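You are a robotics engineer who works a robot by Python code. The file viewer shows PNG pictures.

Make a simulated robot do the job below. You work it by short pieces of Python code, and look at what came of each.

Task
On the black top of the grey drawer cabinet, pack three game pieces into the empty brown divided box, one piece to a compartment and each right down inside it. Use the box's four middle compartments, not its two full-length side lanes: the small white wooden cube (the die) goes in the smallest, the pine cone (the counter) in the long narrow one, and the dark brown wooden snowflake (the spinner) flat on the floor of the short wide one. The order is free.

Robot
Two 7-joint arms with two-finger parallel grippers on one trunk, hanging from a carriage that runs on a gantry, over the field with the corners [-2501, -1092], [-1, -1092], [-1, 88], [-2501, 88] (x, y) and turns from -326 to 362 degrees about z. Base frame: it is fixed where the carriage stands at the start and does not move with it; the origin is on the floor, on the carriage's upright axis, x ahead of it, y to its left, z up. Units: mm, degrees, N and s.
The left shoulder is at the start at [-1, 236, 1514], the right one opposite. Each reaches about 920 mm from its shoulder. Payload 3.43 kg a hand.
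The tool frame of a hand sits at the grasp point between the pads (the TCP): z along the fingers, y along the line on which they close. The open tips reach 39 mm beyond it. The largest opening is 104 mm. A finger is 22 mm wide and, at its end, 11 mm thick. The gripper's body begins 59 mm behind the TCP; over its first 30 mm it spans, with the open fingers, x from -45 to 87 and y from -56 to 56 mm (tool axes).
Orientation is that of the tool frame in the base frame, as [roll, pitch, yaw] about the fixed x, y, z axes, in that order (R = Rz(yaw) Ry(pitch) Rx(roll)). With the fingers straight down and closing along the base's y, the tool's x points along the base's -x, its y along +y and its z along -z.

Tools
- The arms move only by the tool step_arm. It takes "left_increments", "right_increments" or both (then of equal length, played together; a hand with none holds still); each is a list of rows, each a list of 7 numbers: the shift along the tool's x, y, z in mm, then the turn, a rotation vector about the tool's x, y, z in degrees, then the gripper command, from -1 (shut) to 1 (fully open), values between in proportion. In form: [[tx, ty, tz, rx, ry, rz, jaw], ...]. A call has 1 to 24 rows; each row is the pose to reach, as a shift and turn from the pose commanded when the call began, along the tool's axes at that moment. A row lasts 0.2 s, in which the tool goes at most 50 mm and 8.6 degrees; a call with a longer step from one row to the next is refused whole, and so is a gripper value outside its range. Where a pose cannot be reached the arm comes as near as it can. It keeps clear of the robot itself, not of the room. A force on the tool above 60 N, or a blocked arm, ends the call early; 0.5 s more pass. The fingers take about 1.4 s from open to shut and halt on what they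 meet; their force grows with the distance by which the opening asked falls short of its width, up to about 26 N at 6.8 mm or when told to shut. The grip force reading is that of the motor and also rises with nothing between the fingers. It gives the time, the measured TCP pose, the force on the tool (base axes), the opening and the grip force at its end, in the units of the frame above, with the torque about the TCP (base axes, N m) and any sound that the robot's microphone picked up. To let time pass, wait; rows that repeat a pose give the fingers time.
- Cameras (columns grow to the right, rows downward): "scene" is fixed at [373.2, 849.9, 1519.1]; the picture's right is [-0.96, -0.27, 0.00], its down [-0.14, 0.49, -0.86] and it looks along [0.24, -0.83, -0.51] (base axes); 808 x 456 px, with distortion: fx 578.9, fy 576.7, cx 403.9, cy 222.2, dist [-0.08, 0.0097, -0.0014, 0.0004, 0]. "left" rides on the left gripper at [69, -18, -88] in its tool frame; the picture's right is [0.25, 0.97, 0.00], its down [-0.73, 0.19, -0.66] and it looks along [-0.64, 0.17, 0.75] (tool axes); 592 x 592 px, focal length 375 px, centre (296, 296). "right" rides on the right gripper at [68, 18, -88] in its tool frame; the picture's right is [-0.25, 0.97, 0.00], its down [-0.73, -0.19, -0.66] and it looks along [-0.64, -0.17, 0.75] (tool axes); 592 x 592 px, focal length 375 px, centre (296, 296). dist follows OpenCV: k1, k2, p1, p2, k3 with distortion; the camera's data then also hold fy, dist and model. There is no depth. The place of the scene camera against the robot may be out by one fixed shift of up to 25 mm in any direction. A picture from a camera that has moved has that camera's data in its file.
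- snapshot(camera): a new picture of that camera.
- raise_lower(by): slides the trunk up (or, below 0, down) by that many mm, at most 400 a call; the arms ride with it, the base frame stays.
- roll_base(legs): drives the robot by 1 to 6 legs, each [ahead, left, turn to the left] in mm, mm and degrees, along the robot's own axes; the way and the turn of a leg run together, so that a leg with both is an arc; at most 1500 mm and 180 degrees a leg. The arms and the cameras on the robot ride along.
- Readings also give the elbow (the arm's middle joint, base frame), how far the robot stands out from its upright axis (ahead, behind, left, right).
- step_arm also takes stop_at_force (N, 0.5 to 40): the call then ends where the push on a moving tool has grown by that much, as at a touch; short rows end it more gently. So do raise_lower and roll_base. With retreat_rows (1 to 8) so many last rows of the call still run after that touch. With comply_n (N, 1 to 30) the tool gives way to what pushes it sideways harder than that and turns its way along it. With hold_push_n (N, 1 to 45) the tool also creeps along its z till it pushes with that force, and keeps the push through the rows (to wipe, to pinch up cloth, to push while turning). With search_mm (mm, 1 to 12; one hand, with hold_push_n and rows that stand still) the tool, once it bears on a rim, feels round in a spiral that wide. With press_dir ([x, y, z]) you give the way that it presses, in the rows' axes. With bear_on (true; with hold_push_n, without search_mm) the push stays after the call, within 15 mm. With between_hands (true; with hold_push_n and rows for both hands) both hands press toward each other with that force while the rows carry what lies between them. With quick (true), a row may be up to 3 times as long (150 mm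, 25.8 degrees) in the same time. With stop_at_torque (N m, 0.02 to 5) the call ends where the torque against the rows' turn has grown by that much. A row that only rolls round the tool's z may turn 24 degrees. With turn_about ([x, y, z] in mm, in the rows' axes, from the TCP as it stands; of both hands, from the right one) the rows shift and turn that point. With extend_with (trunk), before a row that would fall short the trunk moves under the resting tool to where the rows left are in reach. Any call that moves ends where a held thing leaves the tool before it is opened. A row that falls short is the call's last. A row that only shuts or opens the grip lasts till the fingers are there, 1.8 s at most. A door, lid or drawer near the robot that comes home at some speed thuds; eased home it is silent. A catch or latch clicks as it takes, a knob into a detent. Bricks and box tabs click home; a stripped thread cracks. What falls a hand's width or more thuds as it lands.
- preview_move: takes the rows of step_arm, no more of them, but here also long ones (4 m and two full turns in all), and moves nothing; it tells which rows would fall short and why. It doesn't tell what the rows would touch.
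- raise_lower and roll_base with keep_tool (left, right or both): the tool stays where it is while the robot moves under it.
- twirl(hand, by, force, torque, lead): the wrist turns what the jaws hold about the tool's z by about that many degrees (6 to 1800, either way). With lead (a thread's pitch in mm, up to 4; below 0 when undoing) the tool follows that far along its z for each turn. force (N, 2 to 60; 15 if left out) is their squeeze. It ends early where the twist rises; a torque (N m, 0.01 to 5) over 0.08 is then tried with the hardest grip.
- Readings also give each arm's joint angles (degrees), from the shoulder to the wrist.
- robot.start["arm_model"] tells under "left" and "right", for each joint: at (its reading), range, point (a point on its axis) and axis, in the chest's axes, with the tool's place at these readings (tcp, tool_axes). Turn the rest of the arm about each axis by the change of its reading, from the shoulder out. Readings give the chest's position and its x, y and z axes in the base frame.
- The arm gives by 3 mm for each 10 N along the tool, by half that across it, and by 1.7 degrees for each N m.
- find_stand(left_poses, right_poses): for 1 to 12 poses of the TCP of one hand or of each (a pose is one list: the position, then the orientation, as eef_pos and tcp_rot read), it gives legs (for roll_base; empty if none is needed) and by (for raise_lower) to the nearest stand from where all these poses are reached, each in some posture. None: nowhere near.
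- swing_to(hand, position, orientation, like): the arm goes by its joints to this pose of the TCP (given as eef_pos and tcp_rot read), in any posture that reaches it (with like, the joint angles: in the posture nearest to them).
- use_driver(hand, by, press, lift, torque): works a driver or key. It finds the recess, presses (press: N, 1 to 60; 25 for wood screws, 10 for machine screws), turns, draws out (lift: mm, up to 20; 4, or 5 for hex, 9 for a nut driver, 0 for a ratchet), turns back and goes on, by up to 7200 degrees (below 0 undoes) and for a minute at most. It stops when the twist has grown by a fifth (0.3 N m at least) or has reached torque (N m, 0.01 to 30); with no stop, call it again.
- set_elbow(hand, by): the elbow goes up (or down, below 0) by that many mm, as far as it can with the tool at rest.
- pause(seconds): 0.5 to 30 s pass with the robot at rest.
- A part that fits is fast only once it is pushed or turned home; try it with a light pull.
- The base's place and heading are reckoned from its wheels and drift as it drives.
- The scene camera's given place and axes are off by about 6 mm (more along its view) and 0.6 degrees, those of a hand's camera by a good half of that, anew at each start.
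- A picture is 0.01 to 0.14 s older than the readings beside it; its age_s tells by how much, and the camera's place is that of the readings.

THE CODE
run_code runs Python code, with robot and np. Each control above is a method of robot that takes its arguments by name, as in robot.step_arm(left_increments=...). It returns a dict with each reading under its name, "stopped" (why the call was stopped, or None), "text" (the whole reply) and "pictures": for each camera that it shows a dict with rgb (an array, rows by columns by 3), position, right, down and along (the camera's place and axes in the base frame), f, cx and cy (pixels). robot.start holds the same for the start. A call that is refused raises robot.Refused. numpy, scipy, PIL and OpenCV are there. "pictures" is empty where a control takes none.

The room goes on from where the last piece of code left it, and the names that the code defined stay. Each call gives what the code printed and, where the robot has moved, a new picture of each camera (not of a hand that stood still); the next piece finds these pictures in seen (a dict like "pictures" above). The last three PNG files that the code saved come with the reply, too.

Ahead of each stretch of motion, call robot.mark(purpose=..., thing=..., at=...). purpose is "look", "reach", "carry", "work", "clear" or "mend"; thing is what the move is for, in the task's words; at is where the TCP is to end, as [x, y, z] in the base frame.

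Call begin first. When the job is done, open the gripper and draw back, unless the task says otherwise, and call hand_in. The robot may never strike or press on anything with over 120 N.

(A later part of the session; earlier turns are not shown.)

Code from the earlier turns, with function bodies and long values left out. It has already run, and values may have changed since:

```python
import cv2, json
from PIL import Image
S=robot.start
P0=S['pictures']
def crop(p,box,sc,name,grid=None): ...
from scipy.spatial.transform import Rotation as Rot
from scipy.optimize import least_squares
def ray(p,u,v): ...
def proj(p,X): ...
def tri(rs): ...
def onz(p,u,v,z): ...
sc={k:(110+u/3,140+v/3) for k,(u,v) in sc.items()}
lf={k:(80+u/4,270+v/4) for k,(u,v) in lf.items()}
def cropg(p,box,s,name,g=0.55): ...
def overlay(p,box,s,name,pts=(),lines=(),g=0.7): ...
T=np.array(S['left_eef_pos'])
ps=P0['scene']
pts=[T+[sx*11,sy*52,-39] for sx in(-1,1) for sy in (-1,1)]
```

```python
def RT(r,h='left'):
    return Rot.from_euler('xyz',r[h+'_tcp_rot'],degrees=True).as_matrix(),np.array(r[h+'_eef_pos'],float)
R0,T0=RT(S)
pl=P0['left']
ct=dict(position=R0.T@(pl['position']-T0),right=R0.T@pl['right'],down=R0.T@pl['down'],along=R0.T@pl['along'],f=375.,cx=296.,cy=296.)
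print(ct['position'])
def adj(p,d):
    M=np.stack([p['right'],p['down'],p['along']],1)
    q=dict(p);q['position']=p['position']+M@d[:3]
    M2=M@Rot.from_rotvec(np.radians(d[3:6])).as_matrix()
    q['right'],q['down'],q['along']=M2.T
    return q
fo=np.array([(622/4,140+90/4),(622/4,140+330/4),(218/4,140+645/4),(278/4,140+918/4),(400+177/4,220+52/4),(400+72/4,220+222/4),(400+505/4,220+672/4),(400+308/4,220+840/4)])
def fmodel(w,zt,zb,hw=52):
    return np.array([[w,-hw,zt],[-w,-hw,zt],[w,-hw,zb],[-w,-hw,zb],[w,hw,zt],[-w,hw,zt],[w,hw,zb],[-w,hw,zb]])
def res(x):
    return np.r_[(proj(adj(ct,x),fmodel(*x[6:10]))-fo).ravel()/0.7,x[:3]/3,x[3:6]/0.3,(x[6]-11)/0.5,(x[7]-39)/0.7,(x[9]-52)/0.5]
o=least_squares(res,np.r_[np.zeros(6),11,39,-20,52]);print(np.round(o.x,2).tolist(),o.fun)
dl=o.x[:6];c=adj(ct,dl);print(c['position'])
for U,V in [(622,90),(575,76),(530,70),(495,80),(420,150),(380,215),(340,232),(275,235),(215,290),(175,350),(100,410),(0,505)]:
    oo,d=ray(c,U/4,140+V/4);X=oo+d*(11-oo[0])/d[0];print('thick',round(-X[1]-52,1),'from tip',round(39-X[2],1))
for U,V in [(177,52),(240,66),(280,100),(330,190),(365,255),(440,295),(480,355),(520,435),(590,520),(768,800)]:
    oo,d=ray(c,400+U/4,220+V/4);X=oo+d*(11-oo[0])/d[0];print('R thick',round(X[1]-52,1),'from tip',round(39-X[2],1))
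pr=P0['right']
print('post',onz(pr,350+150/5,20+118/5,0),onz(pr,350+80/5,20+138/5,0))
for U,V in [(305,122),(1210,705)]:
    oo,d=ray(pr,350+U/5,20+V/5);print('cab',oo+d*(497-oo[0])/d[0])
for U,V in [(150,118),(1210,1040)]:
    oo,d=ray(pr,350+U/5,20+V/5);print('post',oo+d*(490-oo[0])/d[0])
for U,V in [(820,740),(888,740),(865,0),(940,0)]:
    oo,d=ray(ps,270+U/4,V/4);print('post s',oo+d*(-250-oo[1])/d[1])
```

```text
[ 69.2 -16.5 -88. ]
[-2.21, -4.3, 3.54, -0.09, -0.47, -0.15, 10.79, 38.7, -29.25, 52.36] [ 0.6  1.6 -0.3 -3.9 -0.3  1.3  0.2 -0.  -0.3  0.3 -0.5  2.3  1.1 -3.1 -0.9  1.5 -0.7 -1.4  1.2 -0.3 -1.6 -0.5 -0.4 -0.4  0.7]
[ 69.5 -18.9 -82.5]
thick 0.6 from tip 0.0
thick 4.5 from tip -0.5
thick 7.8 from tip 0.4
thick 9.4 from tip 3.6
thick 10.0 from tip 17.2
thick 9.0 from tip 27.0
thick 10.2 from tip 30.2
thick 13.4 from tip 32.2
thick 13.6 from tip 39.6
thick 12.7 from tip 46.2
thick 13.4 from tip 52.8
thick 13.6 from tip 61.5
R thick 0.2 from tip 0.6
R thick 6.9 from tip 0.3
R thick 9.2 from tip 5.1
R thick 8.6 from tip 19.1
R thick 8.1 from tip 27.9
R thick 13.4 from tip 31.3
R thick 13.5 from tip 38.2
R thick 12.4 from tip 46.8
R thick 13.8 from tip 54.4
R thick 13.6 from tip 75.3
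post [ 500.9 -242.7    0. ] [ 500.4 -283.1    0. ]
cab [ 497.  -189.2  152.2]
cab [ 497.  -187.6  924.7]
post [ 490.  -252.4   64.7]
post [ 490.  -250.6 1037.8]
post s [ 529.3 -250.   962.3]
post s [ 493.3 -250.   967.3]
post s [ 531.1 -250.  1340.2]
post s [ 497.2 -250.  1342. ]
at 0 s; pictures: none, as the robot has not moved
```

```python
poses=[[522,-165,1022,180,0,95],[522,-140,1120,180,0,95],[675,268,1018,180,0,155],[622,57,1025,180,0,155],[718,362,1025,180,0,155],[718,362,1120,180,0,155],[820,52,1013,180,0,80],[820,52,1100,180,0,80],[746,235,1016,180,0,65],[746,235,1100,180,0,65]]
r=robot.find_stand(left_poses=poses);print(r)
AM=S['arm_model']['left']
def fk(q):
    R=np.eye(3);t=np.zeros(3);P=[]
    for i in range(7):
        p=np.array(AM['point'][i]);a=np.array(AM['axis'][i])
        P.append(R@p+t)
        Ri=Rot.from_rotvec(a*np.radians(q[i]-AM['at'][i])).as_matrix()
        t=t+R@(p-Ri@p);R=R@Ri
    return R@np.array(AM['tcp'])+t,R@np.array(AM['tool_axes']).T,P
def Rd(yaw): return Rot.from_euler('xyz',[180,0,yaw],degrees=True).as_matrix()
rng=np.array(AM['range'])
def ik(X,R,chest,hd,q0):
    Rc=Rot.from_euler('z',hd,degrees=True).as_matrix()
    Xc=Rc.T@(np.array(X)-chest);Rr=Rc.T@R
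    def f(q):
        x,r,_=fk(q);return np.r_[x-Xc,300*Rot.from_matrix(r@Rr.T).as_rotvec(),0.02*(q-q0)]
    o=least_squares(f,np.clip(q0,rng[:,0]+1,rng[:,1]-1),bounds=(rng[:,0],rng[:,1]))
    P=fk(o.x)[2]
    return o.x,round(np.linalg.norm(o.fun[:6]),1),round(np.linalg.norm(P[5]-P[1])),Rc@P[3]+chest
for hd,y,z in [(-45,0,1513),(-45,0,1400),(-55,0,1420),(-60,0,1513),(-70,0,1513)]:
    print(hd,y,z);q=np.array(AM['at'])
    for p in poses:
        q,e,d,el=ik(p[:3],Rd(p[5]),np.array([0,y,z]),hd,q);print('  ',p,q,e,d,el)
```

```text
{'stopped': None, 'text': 'legs: [[0.0, 0.0, -60.0]]\nby: -100.0', 'legs': [[0.0, 0.0, -60.0]], 'by': -100.0, 'pictures': {}}
-45 0 1513
   [522, -165, 1022, 180, 0, 95] [  1.9 -10.1  52.5  49.8 143.1 112.6 101.2] 0.0 559 [ 246.    92.9 1259.7]
   [522, -140, 1120, 180, 0, 95] [  4.2 -19.1  68.5  54.  133.  130.   88.8] 0.0 502 [ 238.2  105.2 1283.6]
   [675, 268, 1018, 180, 0, 155] [ 56.3  -1.1  48.6  42.5 144.7 109.5 108.4] 0.0 589 [ 305.6  194.5 1269.8]
   [622, 57, 1025, 180, 0, 155] [ 31.4 -14.3  52.7  55.3 142.  114.8 130.6] 0.0 542 [ 254.3  145.8 1252.9]
   [718, 362, 1025, 180, 0, 155] [ 64.5  20.7  34.3  31.5 147.1 104.6 102.6] 0.0 645 [ 365.8  237.3 1299.8]
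   [718, 362, 1120, 180, 0, 155] [ 64.5  16.   48.1  33.6 138.6 120.9  94.1] 0.0 611 [ 361.5  235.8 1320.9]
   [820, 52, 1013, 180, 0, 80] [ 35.   66.5 -13.   18.7 155.7  84.1  65.7] 13.3 706 [ 462.8  114.8 1382.4]
   [820, 52, 1100, 180, 0, 80] [ 35.   55.    1.3  32.3 145.7 107.4  55.7] 0.0 692 [ 450.2  117.1 1361.6]
   [746, 235, 1016, 180, 0, 65] [ 51.7  29.    8.3  53.  144.5 110.   22.8] 0.0 648 [ 371.8  191.  1265.9]
   [746, 235, 1100, 180, 0, 65] [ 51.7  25.3  17.8  58.7 134.7 127.3  13. ] 0.0 616 [ 372.2  191.  1274.3]
-45 0 1400
   [522, -165, 1022, 180, 0, 95] [  1.9 -13.9  66.7  52.2 131.2 132.8  89.2] 0.0 513 [ 249.1   90.  1175.2]
   [522, -140, 1120, 180, 0, 95] [  4.2 -20.2  88.   45.2 119.2 148.7  75.1] 0.0 474 [ 248.6   96.2 1221.9]
   [675, 268, 1018, 180, 0, 155] [ 56.3  -5.9  65.9  42.1 134.5 127.7  98.2] 0.0 544 [ 306.1  194.6 1190.7]
   [622, 57, 1025, 180, 0, 155] [ 31.4 -19.1  69.6  55.3 130.2 134.1 118.8] 0.0 495 [ 259.8  144.4 1173.2]
   [718, 362, 1025, 180, 0, 155] [ 64.5  15.6  51.2  32.5 137.1 123.4  92.6] 0.0 606 [ 361.9  236.  1215.3]
   [718, 362, 1120, 180, 0, 155] [ 64.5  17.5  63.2  26.8 128.  137.3  83.5] 0.0 588 [ 368.8  238.4 1256.9]
   [820, 52, 1013, 180, 0, 80] [ 35.   49.6  22.3  15.8 146.3 106.2  56.3] 0.0 685 [ 450.9  116.9 1280.4]
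   [820, 52, 1100, 180, 0, 80] [ 35.   47.8  35.4  13.3 139.7 118.9  49.7] 0.0 669 [ 447.3  117.6 1309.4]
   [746, 235, 1016, 180, 0, 65] [ 51.7  14.2  57.   25.2 139.8 118.7  18.1] 0.0 607 [ 370.1  190.8 1226.5]
   [746, 235, 1100, 180, 0, 65] [ 51.7  15.6  67.1  21.2 132.5 130.8  10.8] 0.0 589 [ 373.9  191.2 1260.8]
-55 0 1420
   [522, -165, 1022, 180, 0, 95] [ 12.6 -25.4  69.7  59.3 132.8 130.3  90.2] 0.0 482 [ 245.2   87.9 1184.5]
   [522, -140, 1120, 180, 0, 95] [ 15.1 -33.8  90.4  55.4 121.  146.5  76. ] 0.0 437 [ 243.6   93.2 1228. ]
   [675, 268, 1018, 180, 0, 155] [ 70.4 -11.4  66.8  45.1 136.  125.3  95.6] 0.0 534 [ 311.4  167.9 1200.6]
   [622, 57, 1025, 180, 0, 155] [ 44.6 -27.7  70.2  61.8 132.  131.5 117.3] 0.0 472 [ 253.9  124.3 1182.9]
   [718, 362, 1025, 180, 0, 155] [ 78.4  11.5  51.6  35.2 138.1 121.8  89.7] 0.0 599 [ 370.9  212.1 1222.1]
   [718, 362, 1120, 180, 0, 155] [ 78.4  12.3  64.2  30.5 128.8 136.2  80.4] 0.0 578 [ 377.2  214.8 1260.7]
   [820, 52, 1013, 180, 0, 80] [ 47.4  34.2  36.   19.4 144.9 109.   52.5] 0.0 661 [ 446.9  101.7 1267.1]
   [820, 52, 1100, 180, 0, 80] [ 47.4  33.3  47.8  17.3 138.  121.9  45.6] 0.0 641 [ 445.2  101.9 1296.8]
   [746, 235, 1016, 180, 0, 65] [ 65.2   6.8  61.6  26.6 140.9 116.8  15.7] 0.0 593 [ 373.5  167.9 1234.8]
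   [746, 235, 1100, 180, 0, 65] [ 65.2   7.2  72.2  23.5 133.5 129.2   8.3] 0.0 571 [ 376.5  168.4 1266.9]
-60 0 1513
   [522, -165, 1022, 180, 0, 95] [ 18.3 -26.7  60.   59.8 142.5 113.9  99.2] 0.0 507 [ 239.7   86.5 1253.9]
   [522, -140, 1120, 180, 0, 95] [ 20.9 -36.5  75.4  64.9 132.5 130.8  86.6] 0.0 446 [ 231.2   96.2 1280.8]
   [675, 268, 1018, 180, 0, 155] [ 77.7  -8.4  53.2  46.  144.1 110.6 101.5] 0.0 568 [ 315.7  153.5 1264.8]
   [622, 57, 1025, 180, 0, 155] [ 51.7 -26.2  57.2  63.4 141.5 115.7 124.8] 0.0 503 [ 247.6  111.7 1248.6]
   [718, 362, 1025, 180, 0, 155] [ 85.4  15.   38.2  34.9 146.1 106.7  95.7] 0.0 631 [ 379.2  201.1 1289.8]
   [718, 362, 1120, 180, 0, 155] [ 85.4  10.8  51.6  36.6 137.4 122.9  87. ] 0.0 596 [ 376.7  199.9 1312.5]
   [820, 52, 1013, 180, 0, 80] [ 53.9  37.3  21.4  20.9 151.2  95.3  57.4] 0.0 682 [ 458.4   90.8 1332.4]
   [820, 52, 1100, 180, 0, 80] [ 53.9  29.   37.8  24.7 143.6 111.6  49.8] 0.0 650 [ 444.7   92.3 1342.3]
   [746, 235, 1016, 180, 0, 65] [ 72.2   9.7  44.7  32.3 147.  104.8  19.8] 0.0 622 [ 380.6  156.1 1289.9]
   [746, 235, 1100, 180, 0, 65] [ 72.2   5.4  56.8  34.2 139.8 118.8  12.6] 0.0 589 [ 376.1  155.1 1309.8]
-70 0 1513
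   [522, -165, 1022, 180, 0, 95] [ 30.7 -36.4  62.9  66.3 142.6 113.6  96.9] 0.0 476 [ 229.4   74.4 1255. ]
   [522, -140, 1120, 180, 0, 95] [ 33.7 -46.7  77.8  72.5 132.9 130.2  84.2] 0.0 413 [ 219.9   82.1 1283. ]
   [675, 268, 1018, 180, 0, 155] [ 92.4  -9.4  53.5  46.8 144.  110.9  96.6] 0.0 565 [ 326.4  124.  1263.6]
   [622, 57, 1025, 180, 0, 155] [ 66.6 -31.   57.6  68.  141.2 116.1 119.6] 0.0 485 [ 244.3   79.4 1246.7]
   [718, 362, 1025, 180, 0, 155] [ 99.5  15.8  36.7  35.7 146.  107.   91.4] 0.0 633 [ 391.5  177.  1288.8]
   [718, 362, 1120, 180, 0, 155] [ 99.5  11.6  50.1  37.5 137.2 123.2  82.7] 0.0 598 [ 389.4  175.8 1311. ]
   [820, 52, 1013, 180, 0, 80] [ 67.3  27.3  30.   25.3 149.5  99.3  52.3] 0.0 663 [ 451.8   69.7 1313.5]
   [820, 52, 1100, 180, 0, 80] [ 67.3  21.1  44.2  28.3 142.1 114.6  44.8] 0.0 631 [ 442.2   70.2 1328.6]
   [746, 235, 1016, 180, 0, 65] [ 86.4   6.9  47.2  32.8 146.8 105.2  15.4] 0.0 615 [ 387.1  129.4 1288.2]
   [746, 235, 1100, 180, 0, 65] [ 86.4   2.7  59.2  34.6 139.6 119.1   8.2] 0.0 581 [ 382.9  128.2 1308.7]
at 0 s; pictures: scene
```

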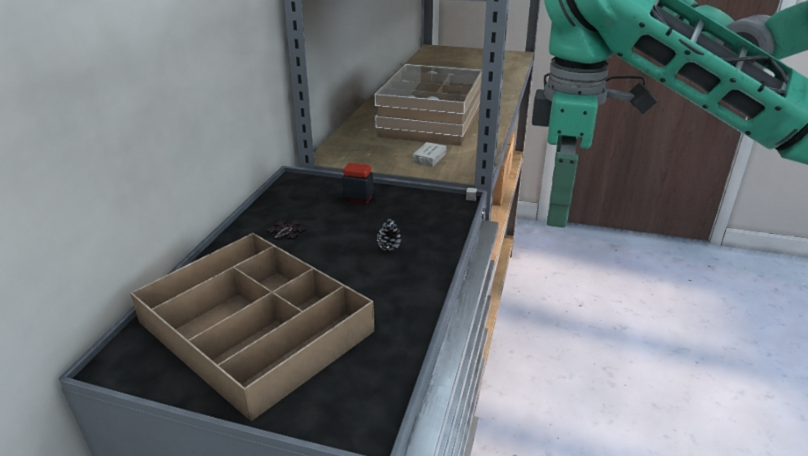

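```python
V={}  # stored views
V[0]=dict(left=P0['left'],scene=P0['scene'],r=S)
def keep(k,r):
    V[k]=dict(left=robot.snapshot(camera='left')['pictures']['left'],scene=robot.snapshot(camera='scene')['pictures']['scene'],r=r)
def show(r):
    print({k:r[k] for k in ['stopped','left_eef_pos','left_tcp_rot','left_ft_force','left_wrist_torque','left_gripper_width','left_grasp_force','left_joint angles','robot x, y, heading','chest position'] if k in r})
    for l in r['text'].split('\n'):
        if not l.startswith(('left_','right_','chest','stands','robot x','trunk','time')): print('>>',l)
robot.mark(purpose='reach',thing='small white wooden cube (the die)',at=[346,-207,1107])
r=robot.roll_base(legs=[[0,0,-60]]);show(r);keep(1,r)
if not r['stopped']:
    r=robot.raise_lower(by=-100);show(r);keep(2,r)
Image.fromarray(V[1]['left']['rgb']).save('a.png')
```

```text
{'stopped': None, 'left_eef_pos': [343.8, -210.6, 1207.5], 'left_tcp_rot': [179.9, 0.0, 119.5], 'left_ft_force': [0.0, 0.0, 0.1], 'left_wrist_torque': [0.02, -0.02, -0.03], 'left_gripper_width': 103.7, 'left_grasp_force': 0.1, 'left_joint angles': [-6.4, -50.0, 84.0, 80.8, 115.2, 153.5, 121.6], 'robot x, y, heading': [-0.4, -1.2, -60.4], 'chest position': [-1.4, 0.1, 1513.4]}
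{'stopped': None, 'left_eef_pos': [343.0, -210.5, 1106.5], 'left_tcp_rot': [-180.0, 0.0, 119.5], 'left_ft_force': [0.3, 0.7, -0.1], 'left_wrist_torque': [0.0, -0.02, 0.01], 'left_gripper_width': 103.7, 'left_grasp_force': 0.0, 'left_joint angles': [-6.4, -49.1, 82.4, 81.7, 115.0, 153.7, 121.4], 'robot x, y, heading': [-0.4, -1.2, -60.4], 'chest position': [-1.3, -0.9, 1416.7]}
at 5 s; pictures: scene, right, left, a.png
```

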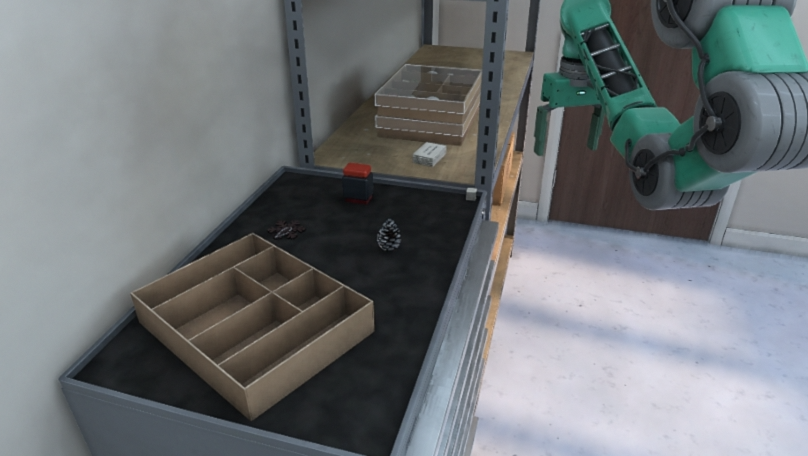

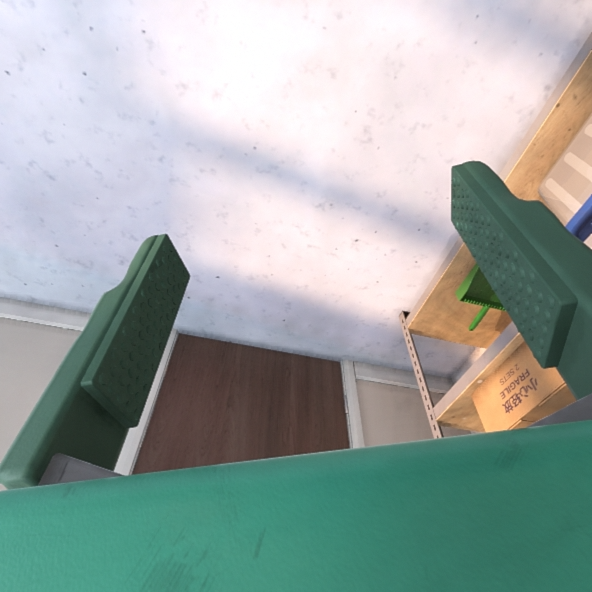

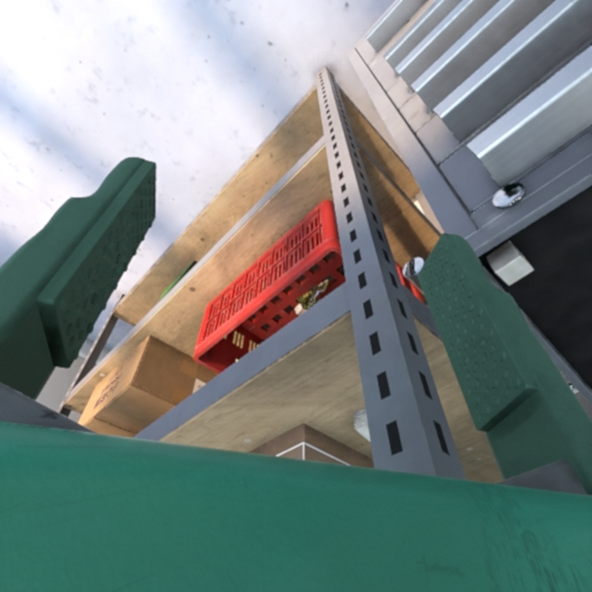

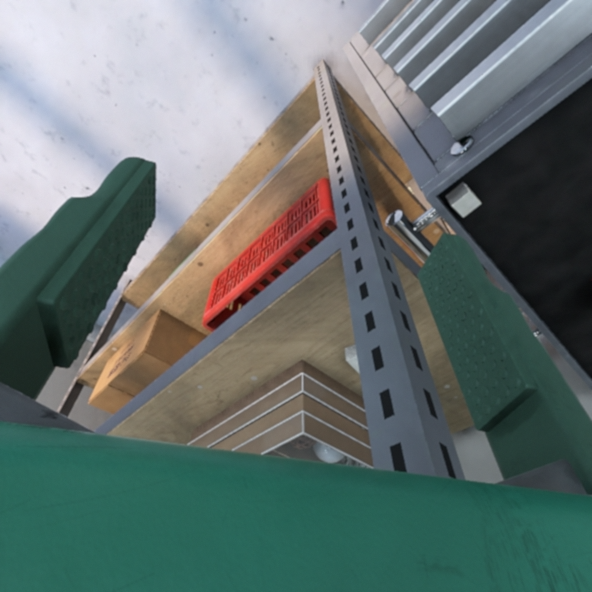

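```python
cropg(V[1]['left'],(410,150,510,250),10,'a.png',0.7)
cropg(V[2]['left'],(455,205,555,305),10,'b.png',0.7)
cropg(V[2]['scene'],(520,60,620,160),10,'c.png',0.7)
```

```text
at 5 s; pictures: a.png, b.png, c.png
```

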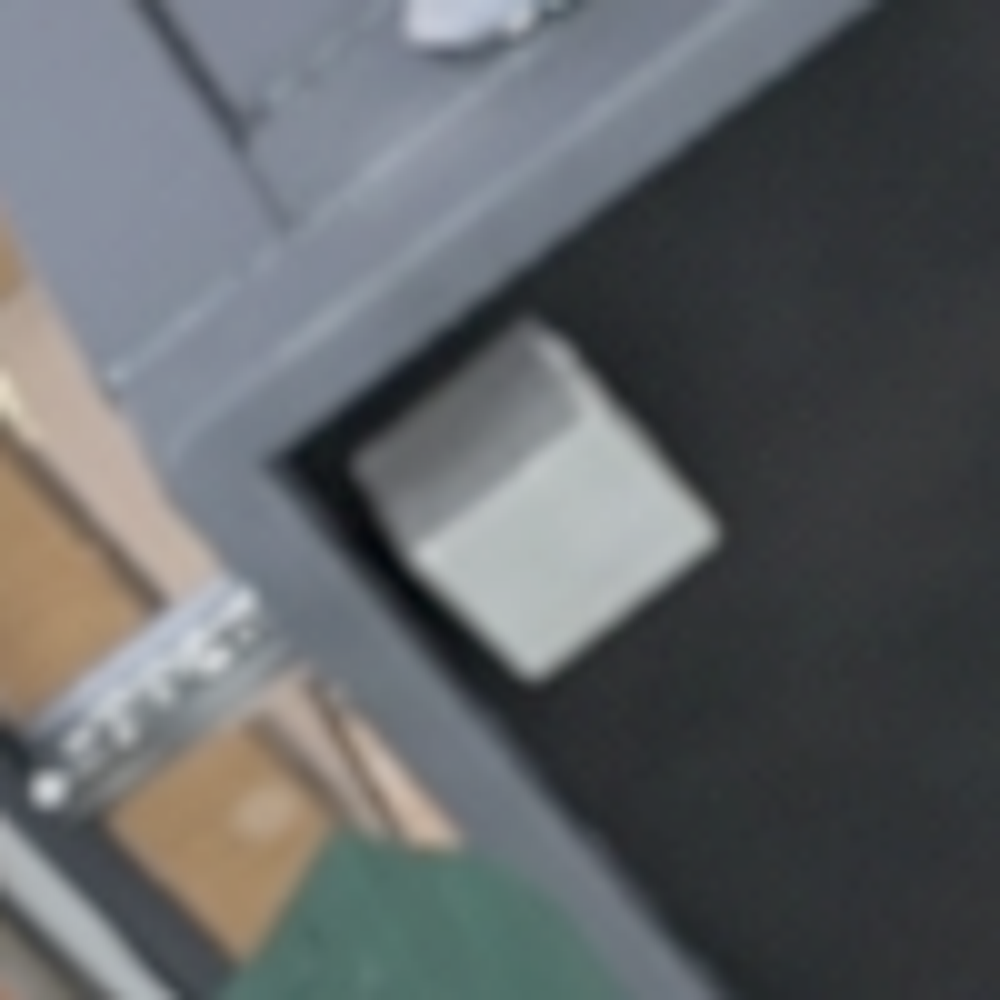

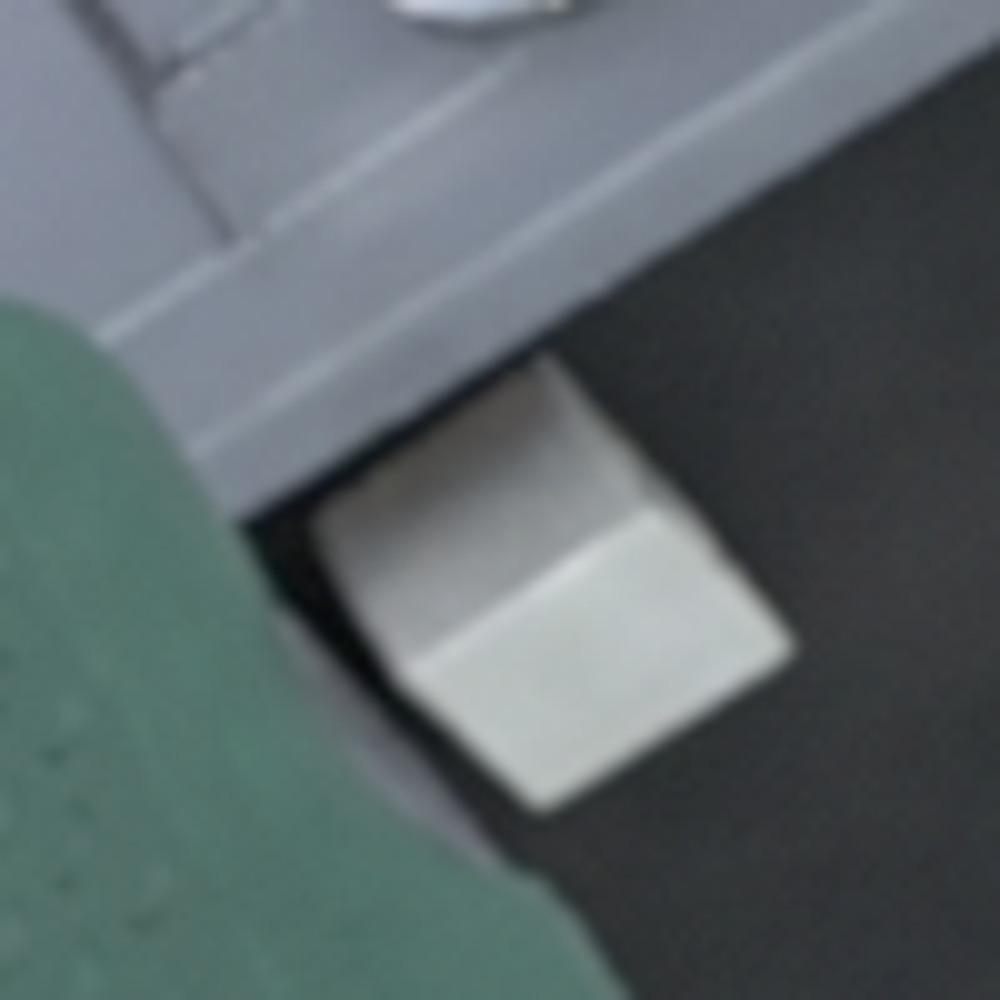

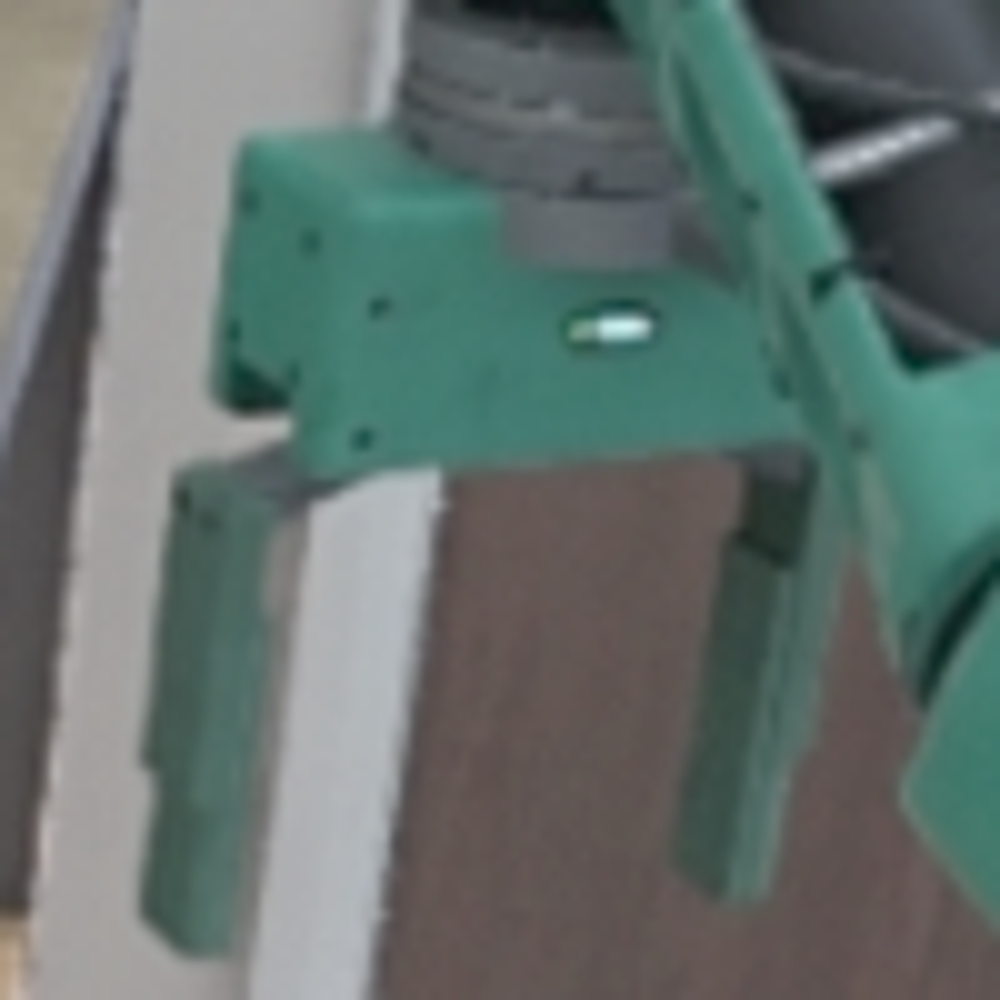

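```python
OBS=[] # (view or 's', name, u, v, sigma)
def add(view,org,s,d,sig=0.5):
    for k,(u,v) in d.items(): OBS.append((view,k,org[0]+u/s,org[1]+v/s,sig))
for k in lf:
    if k not in('cone','conetop','snow'):
        OBS.append(('s',k,*sc[k],0.5));OBS.append((0,k,*lf[k],0.5))
add(1,(410,150),10,dict(t00=(408,557),t01=(590,418),t11=(728,540),t10=(536,692),b00=(345,462),b01=(525,312),rim=(265,462)))
add(2,(455,205),10,dict(t00=(398,675),t01=(652,505),t11=(803,652),t10=(541,818),b00=(308,515),b01=(540,345)))
add('s',(430,160),12,dict(t11=(440,380),t01=(552,387),t00=(567,340),t10=(450,333),b01=(548,492),rim=(632,385)))
FOBS=[(0,(-11,60,38),510+223/6,60+993/6),(0,(11,60,38),510+337/6,60+1003/6),(2,(-11,60,38),534,151.8),(2,(11,60,38),538.5,155.8),(2,(11,52,39),543.5,155.6),(2,(-11,-52,39),587.5,146.5),(2,(11,-52,39),592.3,150.7)]
EXTRA=[]
LEVEL=[['A','B','D','j1','j2','j3','X','x1','x3','k1','k2'],['Ab','Db','b00','b01'],['t00','t01','t10','t11']]
def BA(verbose=True):
    global PT,CAM,dl,ds,ctc
    from collections import Counter
    cnt=Counter(o[1] for o in OBS);names=[k for k in cnt if cnt[k]>1]
    views=sorted({o[0] for o in OBS if o[0]!='s'})
    base=lambda v:ps if v=='s' else V[v]['left']
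    X0=[tri([ray(base(o[0]),o[2],o[3]) for o in OBS if o[1]==k])[0] for k in names]
    n0=16+6*len(views)
    grp={v:(np.array([names.index(o[1]) for o in OBS if o[0]==v and o[1] in names]),np.array([o[2:] for o in OBS if o[0]==v and o[1] in names])) for v in views+['s']}
    def cams(x):
        C={v:adj(adj(base(v),x[:6]),x[16+6*i:22+6*i]) for i,v in enumerate(views)};C['s']=adj(ps,x[10:16]);return C
    def f(x):
        C=cams(x);X=x[n0:].reshape(-1,3);out=[]
        for v,(ix,ob) in grp.items(): out.append(((proj(C[v],X[ix])-ob[:,:2])/ob[:,2:]).ravel())
        rr=res(x[:10]);rr[:16]*=0.5;out.append(rr)
        out+= [x[10:13]/15,x[13:16]/0.5]
        for i,v in enumerate(views):
            d=x[16+6*i:22+6*i];k=2.5 if v==0 else 1
            out+=[d[:3]/(0.5*k),d[3:]/(0.08*k)]
        for v,t,u,w in FOBS:
            R,T=RT(V[v]['r']);out.append((proj(C['s'],T+R@np.array(t))[0]-(u,w))/(2 if v==0 else 0.8))
        for L in LEVEL:
            z=np.array([X[names.index(k),2] for k in L if k in names]);out.append((z-z.mean())/0.6)
        D=dict(zip(names,X))
        for e in EXTRA: out.append(np.atleast_1d(e(D)))
        return np.concatenate(out)
    x0=np.r_[np.zeros(6),11,39,-29,52,np.zeros(6+6*len(views)),np.ravel(X0)]
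    o=least_squares(f,x0,loss='soft_l1',f_scale=2,x_scale='jac')
    CAM=cams(o.x);PT=dict(zip(names,o.x[n0:].reshape(-1,3)));dl=o.x[:6];ds=o.x[10:16];ctc=adj(ct,dl)
    print('rms',np.sqrt(np.mean(o.fun**2)).round(2),'dl',dl.round(2).tolist(),'ds',ds.round(2).tolist(),o.x[6:10])
    if verbose:
        for k in names: print(k,PT[k],[round(float(np.linalg.norm(proj(CAM[q[0]],PT[k])[0]-q[2:4])),1) for q in OBS if q[1]==k])
BA()
zr=PT['rim'][2]
for v,org,l in [(1,(410,150),[(265,462),(880,0),(725,1000),(170,450),(750,0)]),(2,(455,205),[(240,525),(1000,40),(190,455),(900,0)])]:
    for U,W in l: print(v,onz(CAM[v],org[0]+U/10,org[1]+W/10,zr))
```

```text
rms 0.52 dl [-2.67, -3.52, 2.63, 0.11, -0.25, -0.09] ds [-1.77, 7.13, -10.64, -0.3, 0.45, 0.07] [ 10.8  38.6 -30.   52.6]
A [ 579.3  267.6 1015.2] [0.4, 0.3]
Ab [578.4 267.7 961. ] [0.1, 0.1]
B [ 825.7  151.4 1014.8] [0.1, 0.2]
D [ 671.5  461.2 1014.6] [0.1, 0.1]
Db [671.3 462.7 961.3] [0.3, 0.3]
j1 [ 631.7  245.3 1014.9] [0.2, 0.1]
j2 [ 690.6  216.9 1014.6] [0.2, 0.2]
j3 [ 775.   177.5 1014.9] [0.2, 0.2]
X [ 723.4  284.9 1014. ] [0.4, 0.5]
x1 [ 666.   313.  1014.6] [0.2, 0.2]
x3 [ 806.7  246.6 1014.6] [0.2, 0.2]
k1 [ 721.2  436.2 1014.5] [0.1, 0.1]
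k2 [ 780.3  407.8 1014.5] [0.2, 0.2]
t00 [ 504.3 -178.   979.3] [0.2, 0.2, 0.1]
t01 [ 503.5 -159.4  979.2] [0.4, 0.4, 0.3]
t11 [ 522.9 -157.2  979.4] [0.4, 0.2, 0.3]
t10 [ 524.6 -177.   979.1] [0.3, 0.1, 0.5]
b00 [ 503.8 -177.5  961.1] [0.6, 0.4]
b01 [ 502.4 -158.5  960.8] [0.0, 0.1, 0.3]
rim [ 492.9 -182.6  969.6] [0.1, 0.2]
1 [ 492.8 -182.6  969.6]
1 [ 493.4 -123.4  969.6]
1 [ 577.9 -182.2  969.6]
1 [ 485.5 -188.   969.6]
1 [ 485.6 -131.1  969.6]
2 [ 493.5 -180.4  969.6]
2 [ 493.3 -127.2  969.6]
2 [ 485.4 -179.9  969.6]
2 [ 485.8 -130.5  969.6]
at 5 s; pictures: none, as the robot has not moved
```

```python
last=r
def jaw(w): return float(np.clip(w/52-1,-1,1))
def bez(P,t):
    P=[np.array(p,float) for p in P]
    while len(P)>1: P=[a*(1-t)+b*t for a,b in zip(P[:-1],P[1:])]
    return P[0]
def plan(X,R,w,via=(),step=36,n=None,rot=(0,1),w0=None,wfrom=0):
    Rc,Tc=RT(last)
    if np.isscalar(R): R=Rd(R)
    ts=np.linspace(0,1,200);C=np.array([bez([Tc,*via,X],t) for t in ts])
    L=np.r_[0,np.cumsum(np.linalg.norm(np.diff(C,axis=0),axis=1))]+ts*1e-6
    rv=Rot.from_matrix(Rc.T@R).as_rotvec(degrees=True)
    N=n or max(2,int(np.ceil(L[-1]/step)))
    while True:
        rows=[];W=[]
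        for i in range(1,N+1):
            t=i/N;s=0.5*t+0.5*(3*t*t-2*t**3)
            p=np.array([np.interp(s*L[-1],L,C[:,k]) for k in range(3)]);W.append(p)
            sr=np.clip((s-rot[0])/(rot[1]-rot[0]),0,1)
            rows.append([*(Rc.T@(p-Tc)),*(rv*sr),jaw(w if (w0 is None or s>=wfrom) else w0)])
        A=np.diff(np.vstack([np.zeros(7),rows]),axis=0)
        if np.linalg.norm(A[:,:3],axis=1).max()<49 and np.linalg.norm(A[:,3:6],axis=1).max()<8.4: break
        N+=1
    return np.array(rows).tolist(),np.array(W)
def go(X,R,w,via=(),step=36,n=None,rot=(0,1),w0=None,wfrom=0,**kw):
    global last
    rows,W=plan(X,R,w,via,step,n,rot,w0,wfrom)
    last=robot.step_arm(left_increments=rows,**kw);show(last);return last
def grip(w):
    global last
    last=robot.step_arm(left_increments=[[0,0,0,0,0,0,jaw(w)]]);show(last);return last
rows,W=plan([514,-167,1042],93,40,via=[[500,-140,1110]]);print(W)
pv=robot.preview_move(left_increments=rows);print(pv['text'])
```

```text
[[ 365.8 -200.5 1106.6]
 [ 399.3 -186.5 1105.1]
 [ 438.4 -172.1 1099.6]
 [ 476.9 -161.5 1086.6]
 [ 504.6 -160.5 1063.8]
 [ 514.  -167.  1042. ]]
every row is in reach
at 5 s; pictures: scene
```

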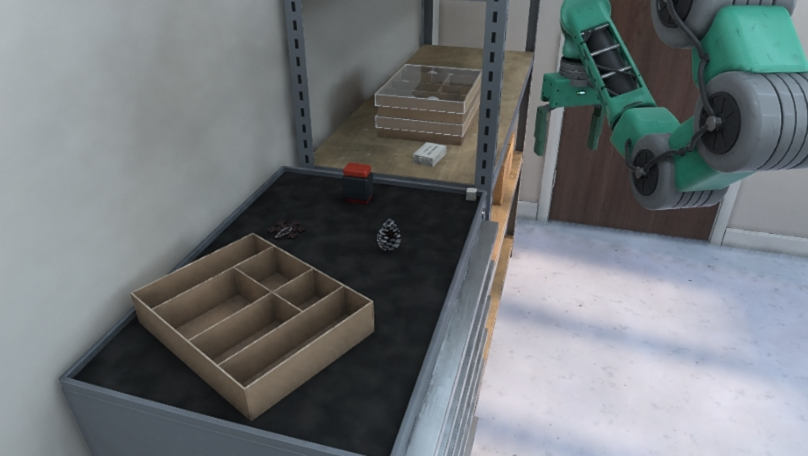

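```python
# post's corner edge (front face / side face): planes from the left view and the scene view
def plane(p,a,b):
    o,d1=ray(p,*a);_,d2=ray(p,*b);n=np.cross(d1,d2);return n/np.linalg.norm(n),o
n1,o1=plane(CAM[2],(326,67),(436,474));n2,o2=plane(CAM['s'],(270+888/4,740/4),(270+940/4,0))
for z in (970,1100,1300):
    print(z,np.linalg.solve([n1[:2],n2[:2]],[n1@o1-n1[2]*z,n2@o2-n2[2]*z]))
```

```text
970 [ 482.8 -251. ]
1100 [ 484.8 -252.5]
1300 [ 487.9 -254.8]
at 5 s; pictures: none, as the robot has not moved
```

```python
robot.mark(purpose='reach',thing='small white wooden cube (the die)',at=[514,-167,1042])
r=go([514,-167,1042],93,40,via=[[500,-140,1110]],n=8);keep(3,r)
cropg(V[3]['left'],(190,90,390,290),5,'a.png',0.7)
cropg(V[3]['scene'],(425,120,525,220),10,'b.png',0.7)
```

```text
{'stopped': None, 'left_eef_pos': [514.4, -164.9, 1043.0], 'left_tcp_rot': [-179.8, 0.1, 93.2], 'left_ft_force': [-0.2, -0.5, -0.5], 'left_wrist_torque': [0.0, -0.02, -0.02], 'left_gripper_width': 39.8, 'left_grasp_force': 0.2, 'left_joint angles': [18.3, -33.0, 75.1, 64.4, 129.6, 135.4, 84.6], 'robot x, y, heading': [-0.4, -1.2, -60.4], 'chest position': [-1.4, -0.8, 1416.7]}
>> left joints allow a turn about the tool's z of: [260.0, -110.0]
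at 7 s; pictures: scene, left, a.png, b.png
```

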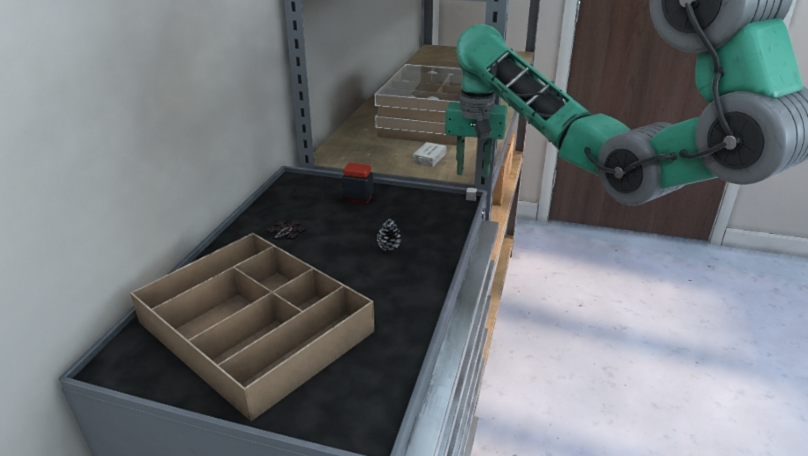

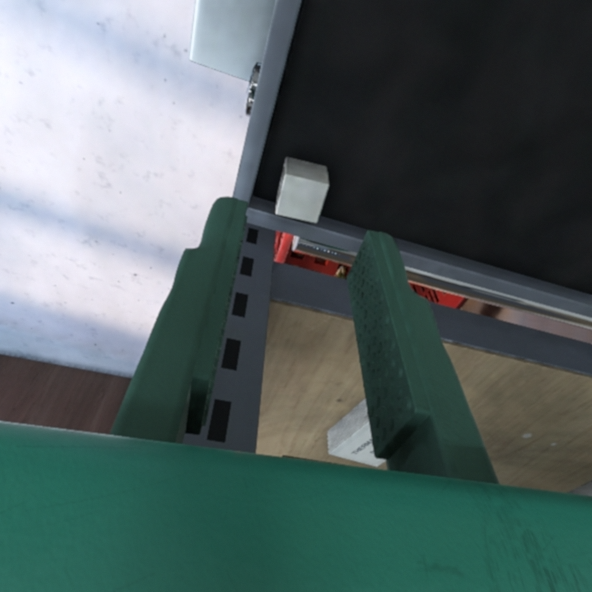

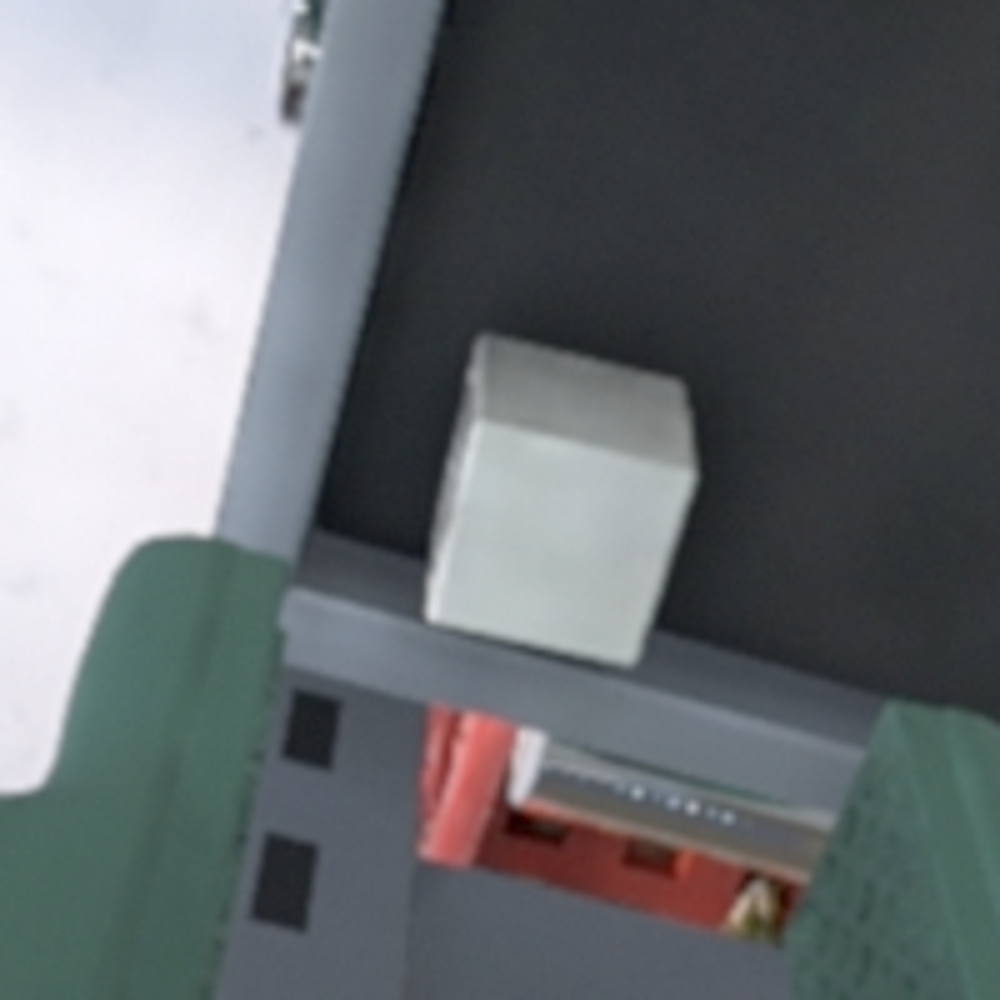

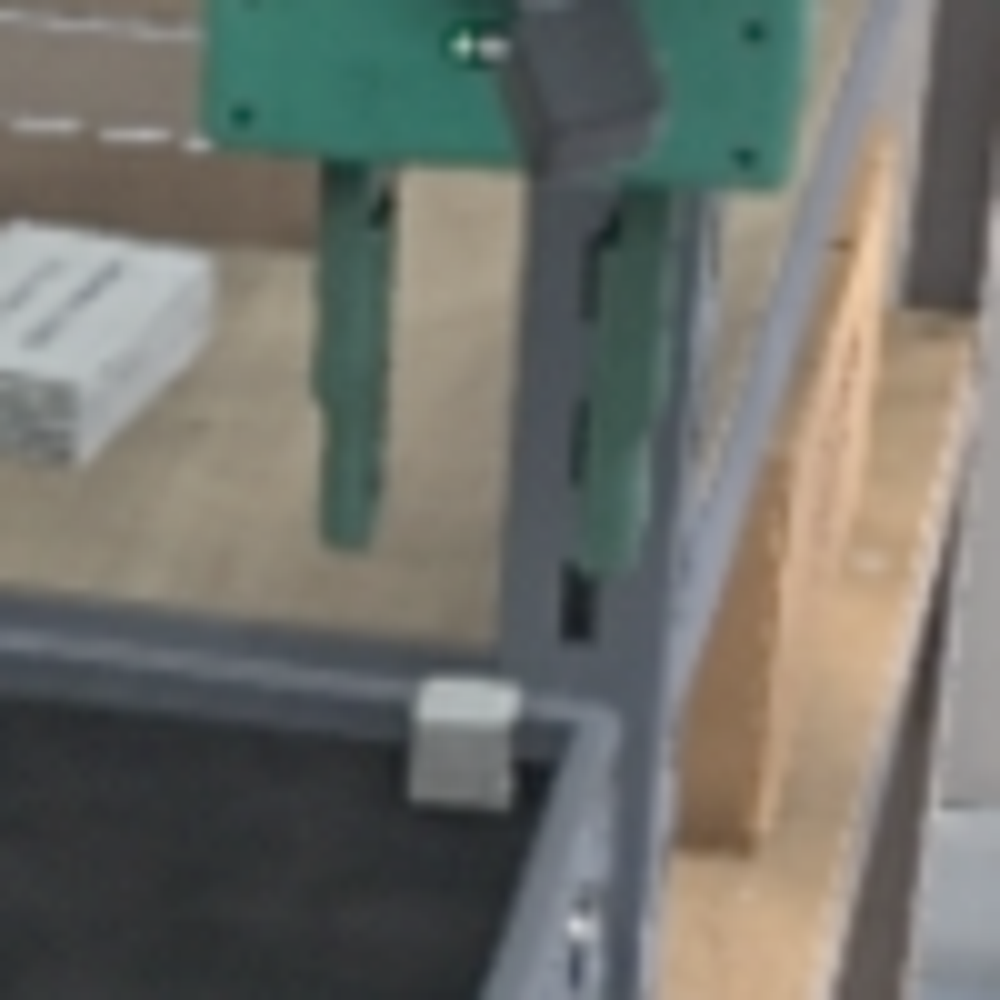

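```python
add(3,(190,90),5,dict(t00=(424,621),t01=(478,420),t11=(700,468),t10=(638,668),b01=(481,332),b11=(686,381),rim=(297,586),rimb=(318,530)))
add('s',(430,160),12,dict(b11=(431,487)))
LEVEL[1].append('b11')
FOBS+=[(3,(11,24,39),425+34.5,120+55.0),(3,(11,-24,39),425+60.5,120+57.7)]
BA()
print(proj(ctc,np.array([[10.8,-20.4,38.6],[10.8,20.4,38.6]])),(190+292/5,90+560/5),(190+885/5,90+700/5))
print([PT[k] for k in ['t00']],np.mean([PT[k] for k in ['t00','t01','t10','t11']],0))
```

```text
rms 0.83 dl [-2.57, -3.46, 2.57, 0.18, -0.3, -0.14] ds [-4.92, 5.14, -21.8, -0.56, 0.46, -0.11] [ 10.8  38.7 -30.   52.6]
A [ 582.3  269.7 1011.5] [0.5, 0.4]
Ab [581.1 269.9 956.8] [0.1, 0.0]
B [ 832.   152.7 1010.8] [0.3, 0.2]
D [ 675.7  466.1 1010.8] [0.0, 0.0]
Db [675.3 467.8 956.9] [0.2, 0.2]
j1 [ 635.3  247.3 1011.1] [0.3, 0.2]
j2 [ 695.1  218.7 1010.8] [0.2, 0.1]
j3 [ 780.7  179.  1010.9] [0.1, 0.2]
X [ 728.4  287.6 1010.2] [0.4, 0.5]
x1 [ 670.1  315.9 1010.8] [0.2, 0.1]
x3 [ 812.7  249.1 1010.6] [0.1, 0.2]
k1 [ 726.2  440.9 1010.7] [0.1, 0.2]
k2 [ 786.2  412.2 1010.6] [0.2, 0.1]
t00 [ 506.1 -178.2  976. ] [0.2, 0.2, 0.1, 0.1]
t01 [ 505.4 -159.2  975.7] [0.6, 0.4, 0.5, 0.2]
t11 [ 524.2 -157.1  976.5] [0.6, 0.2, 0.1, 0.2]
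t10 [ 525.9 -176.9  976. ] [0.8, 0.5, 0.3, 0.5]
b00 [ 506.1 -177.8  956.9] [0.7, 0.5]
b01 [ 504.9 -158.8  956.8] [0.5, 0.7, 0.2, 0.6]
rim [ 494.7 -183.2  966.6] [0.6, 0.1, 0.3]
b11 [ 524.2 -157.7  956.6] [0.0, 0.4]
[[252.1 187.1]
 [363.  214. ]] (248.4, 202.0) (367.0, 230.0)
[array([ 506.1, -178.2,  976. ])] [ 515.4 -167.9  976.1]
at 7 s; pictures: none, as the robot has not moved
```

```python
def tipz(pix):
    for u,v in pix:
        oo,d=ray(ctc,u,v);print('tip',oo+d*(10.8-oo[0])/d[0])
tipz([(248.4,202),(367,230)])
tipz([(622/4,140+90/4),(400+177/4,220+52/4),(400+505/4,220+672/4),(412,413)])
FOBS=FOBS[:-2]
BA()
R,T=RT(V[3]['r'])
for u,v in [(425+34.5,120+55.0),(425+60.5,120+57.7)]:
    oo,d=ray(CAM['s'],u,v);oo=R.T@(oo-T);d=R.T@d;print(oo+d*(10.8-oo[0])/d[0])
cropg(V[3]['left'],(100,180,500,500),3,'a.png',0.55)
```

```text
tip [ 10.8 -20.5  27.5]
tip [10.8 20.3 27.5]
tip [ 10.8 -53.1  39.5]
tip [10.8 53.2 39.2]
tip [ 10.8  51.9 -30.8]
tip [ 10.8  19.6 -42.6]
rms 0.58 dl [-2.58, -3.01, 1.43, 0.14, -0.3, -0.12] ds [-3.26, 5.85, -19.05, -0.42, 0.4, 0.07] [ 10.9  38.3 -30.9  52.9]
A [ 581.8  268.8 1013.3] [0.4, 0.3]
Ab [580.9 268.9 958.6] [0.0, 0.0]
B [ 831.1  151.4 1012.8] [0.2, 0.2]
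D [ 675.1  464.4 1012.7] [0.1, 0.1]
Db [674.9 466.  958.9] [0.3, 0.3]
j1 [ 634.8  246.2 1013. ] [0.2, 0.1]
j2 [ 694.4  217.6 1012.7] [0.1, 0.1]
j3 [ 779.8  177.8 1012.9] [0.1, 0.2]
X [ 727.6  286.3 1012.1] [0.4, 0.5]
x1 [ 669.5  314.6 1012.7] [0.2, 0.2]
x3 [ 811.8  247.7 1012.6] [0.2, 0.2]
k1 [ 725.4  439.1 1012.6] [0.1, 0.1]
k2 [ 785.2  410.5 1012.6] [0.1, 0.1]
t00 [ 505.8 -177.9  977.7] [0.2, 0.2, 0.2, 0.2]
t01 [ 505.2 -159.   977.5] [0.6, 0.4, 0.6, 0.2]
t11 [ 523.9 -156.9  978.2] [0.6, 0.2, 0.1, 0.2]
t10 [ 525.6 -176.6  977.8] [0.8, 0.5, 0.3, 0.6]
b00 [ 505.8 -177.5  958.7] [0.7, 0.5]
b01 [ 504.7 -158.6  958.6] [0.5, 0.7, 0.2, 0.7]
rim [ 494.5 -182.9  968.3] [0.6, 0.1, 0.3]
b11 [ 524.  -157.4  958.5] [0.0, 0.4]
[10.8 25.9 27.2]
[ 10.8 -25.6  27.7]
at 7 s; pictures: a.png
```

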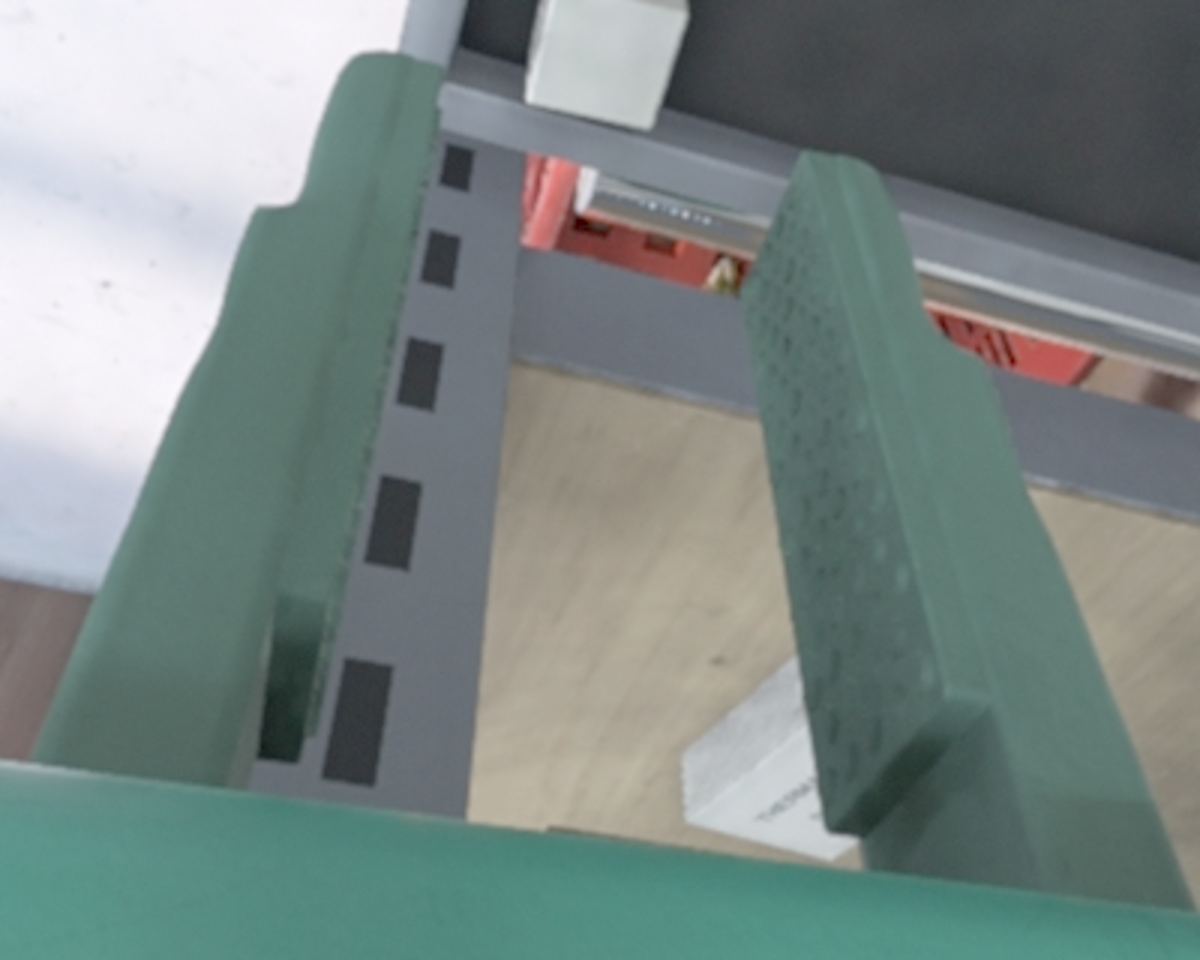

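```python
robot.mark(purpose='reach',thing='small white wooden cube (the die)',at=[515,-167.5,1003])
r=go([515,-167.5,1003],93.5,26,n=4);keep(4,r)
cropg(V[4]['left'],(230,160,390,320),6,'a.png',0.7)
cropg(V[4]['scene'],(435,140,515,220),10,'b.png',0.7)
```

```text
{'stopped': None, 'left_eef_pos': [516.3, -170.1, 1003.3], 'left_tcp_rot': [179.7, -0.1, 93.1], 'left_ft_force': [0.7, -0.6, 0.0], 'left_wrist_torque': [0.02, -0.01, 0.03], 'left_gripper_width': 25.7, 'left_grasp_force': 0.0, 'left_joint angles': [17.8, -30.5, 68.2, 64.7, 134.0, 128.0, 89.9], 'robot x, y, heading': [-0.4, -1.2, -60.4], 'chest position': [-1.3, -0.9, 1416.7]}
>> left joints allow a turn about the tool's z of: [270.0, -90.0]
at 8 s; pictures: scene, left, a.png, b.png
```

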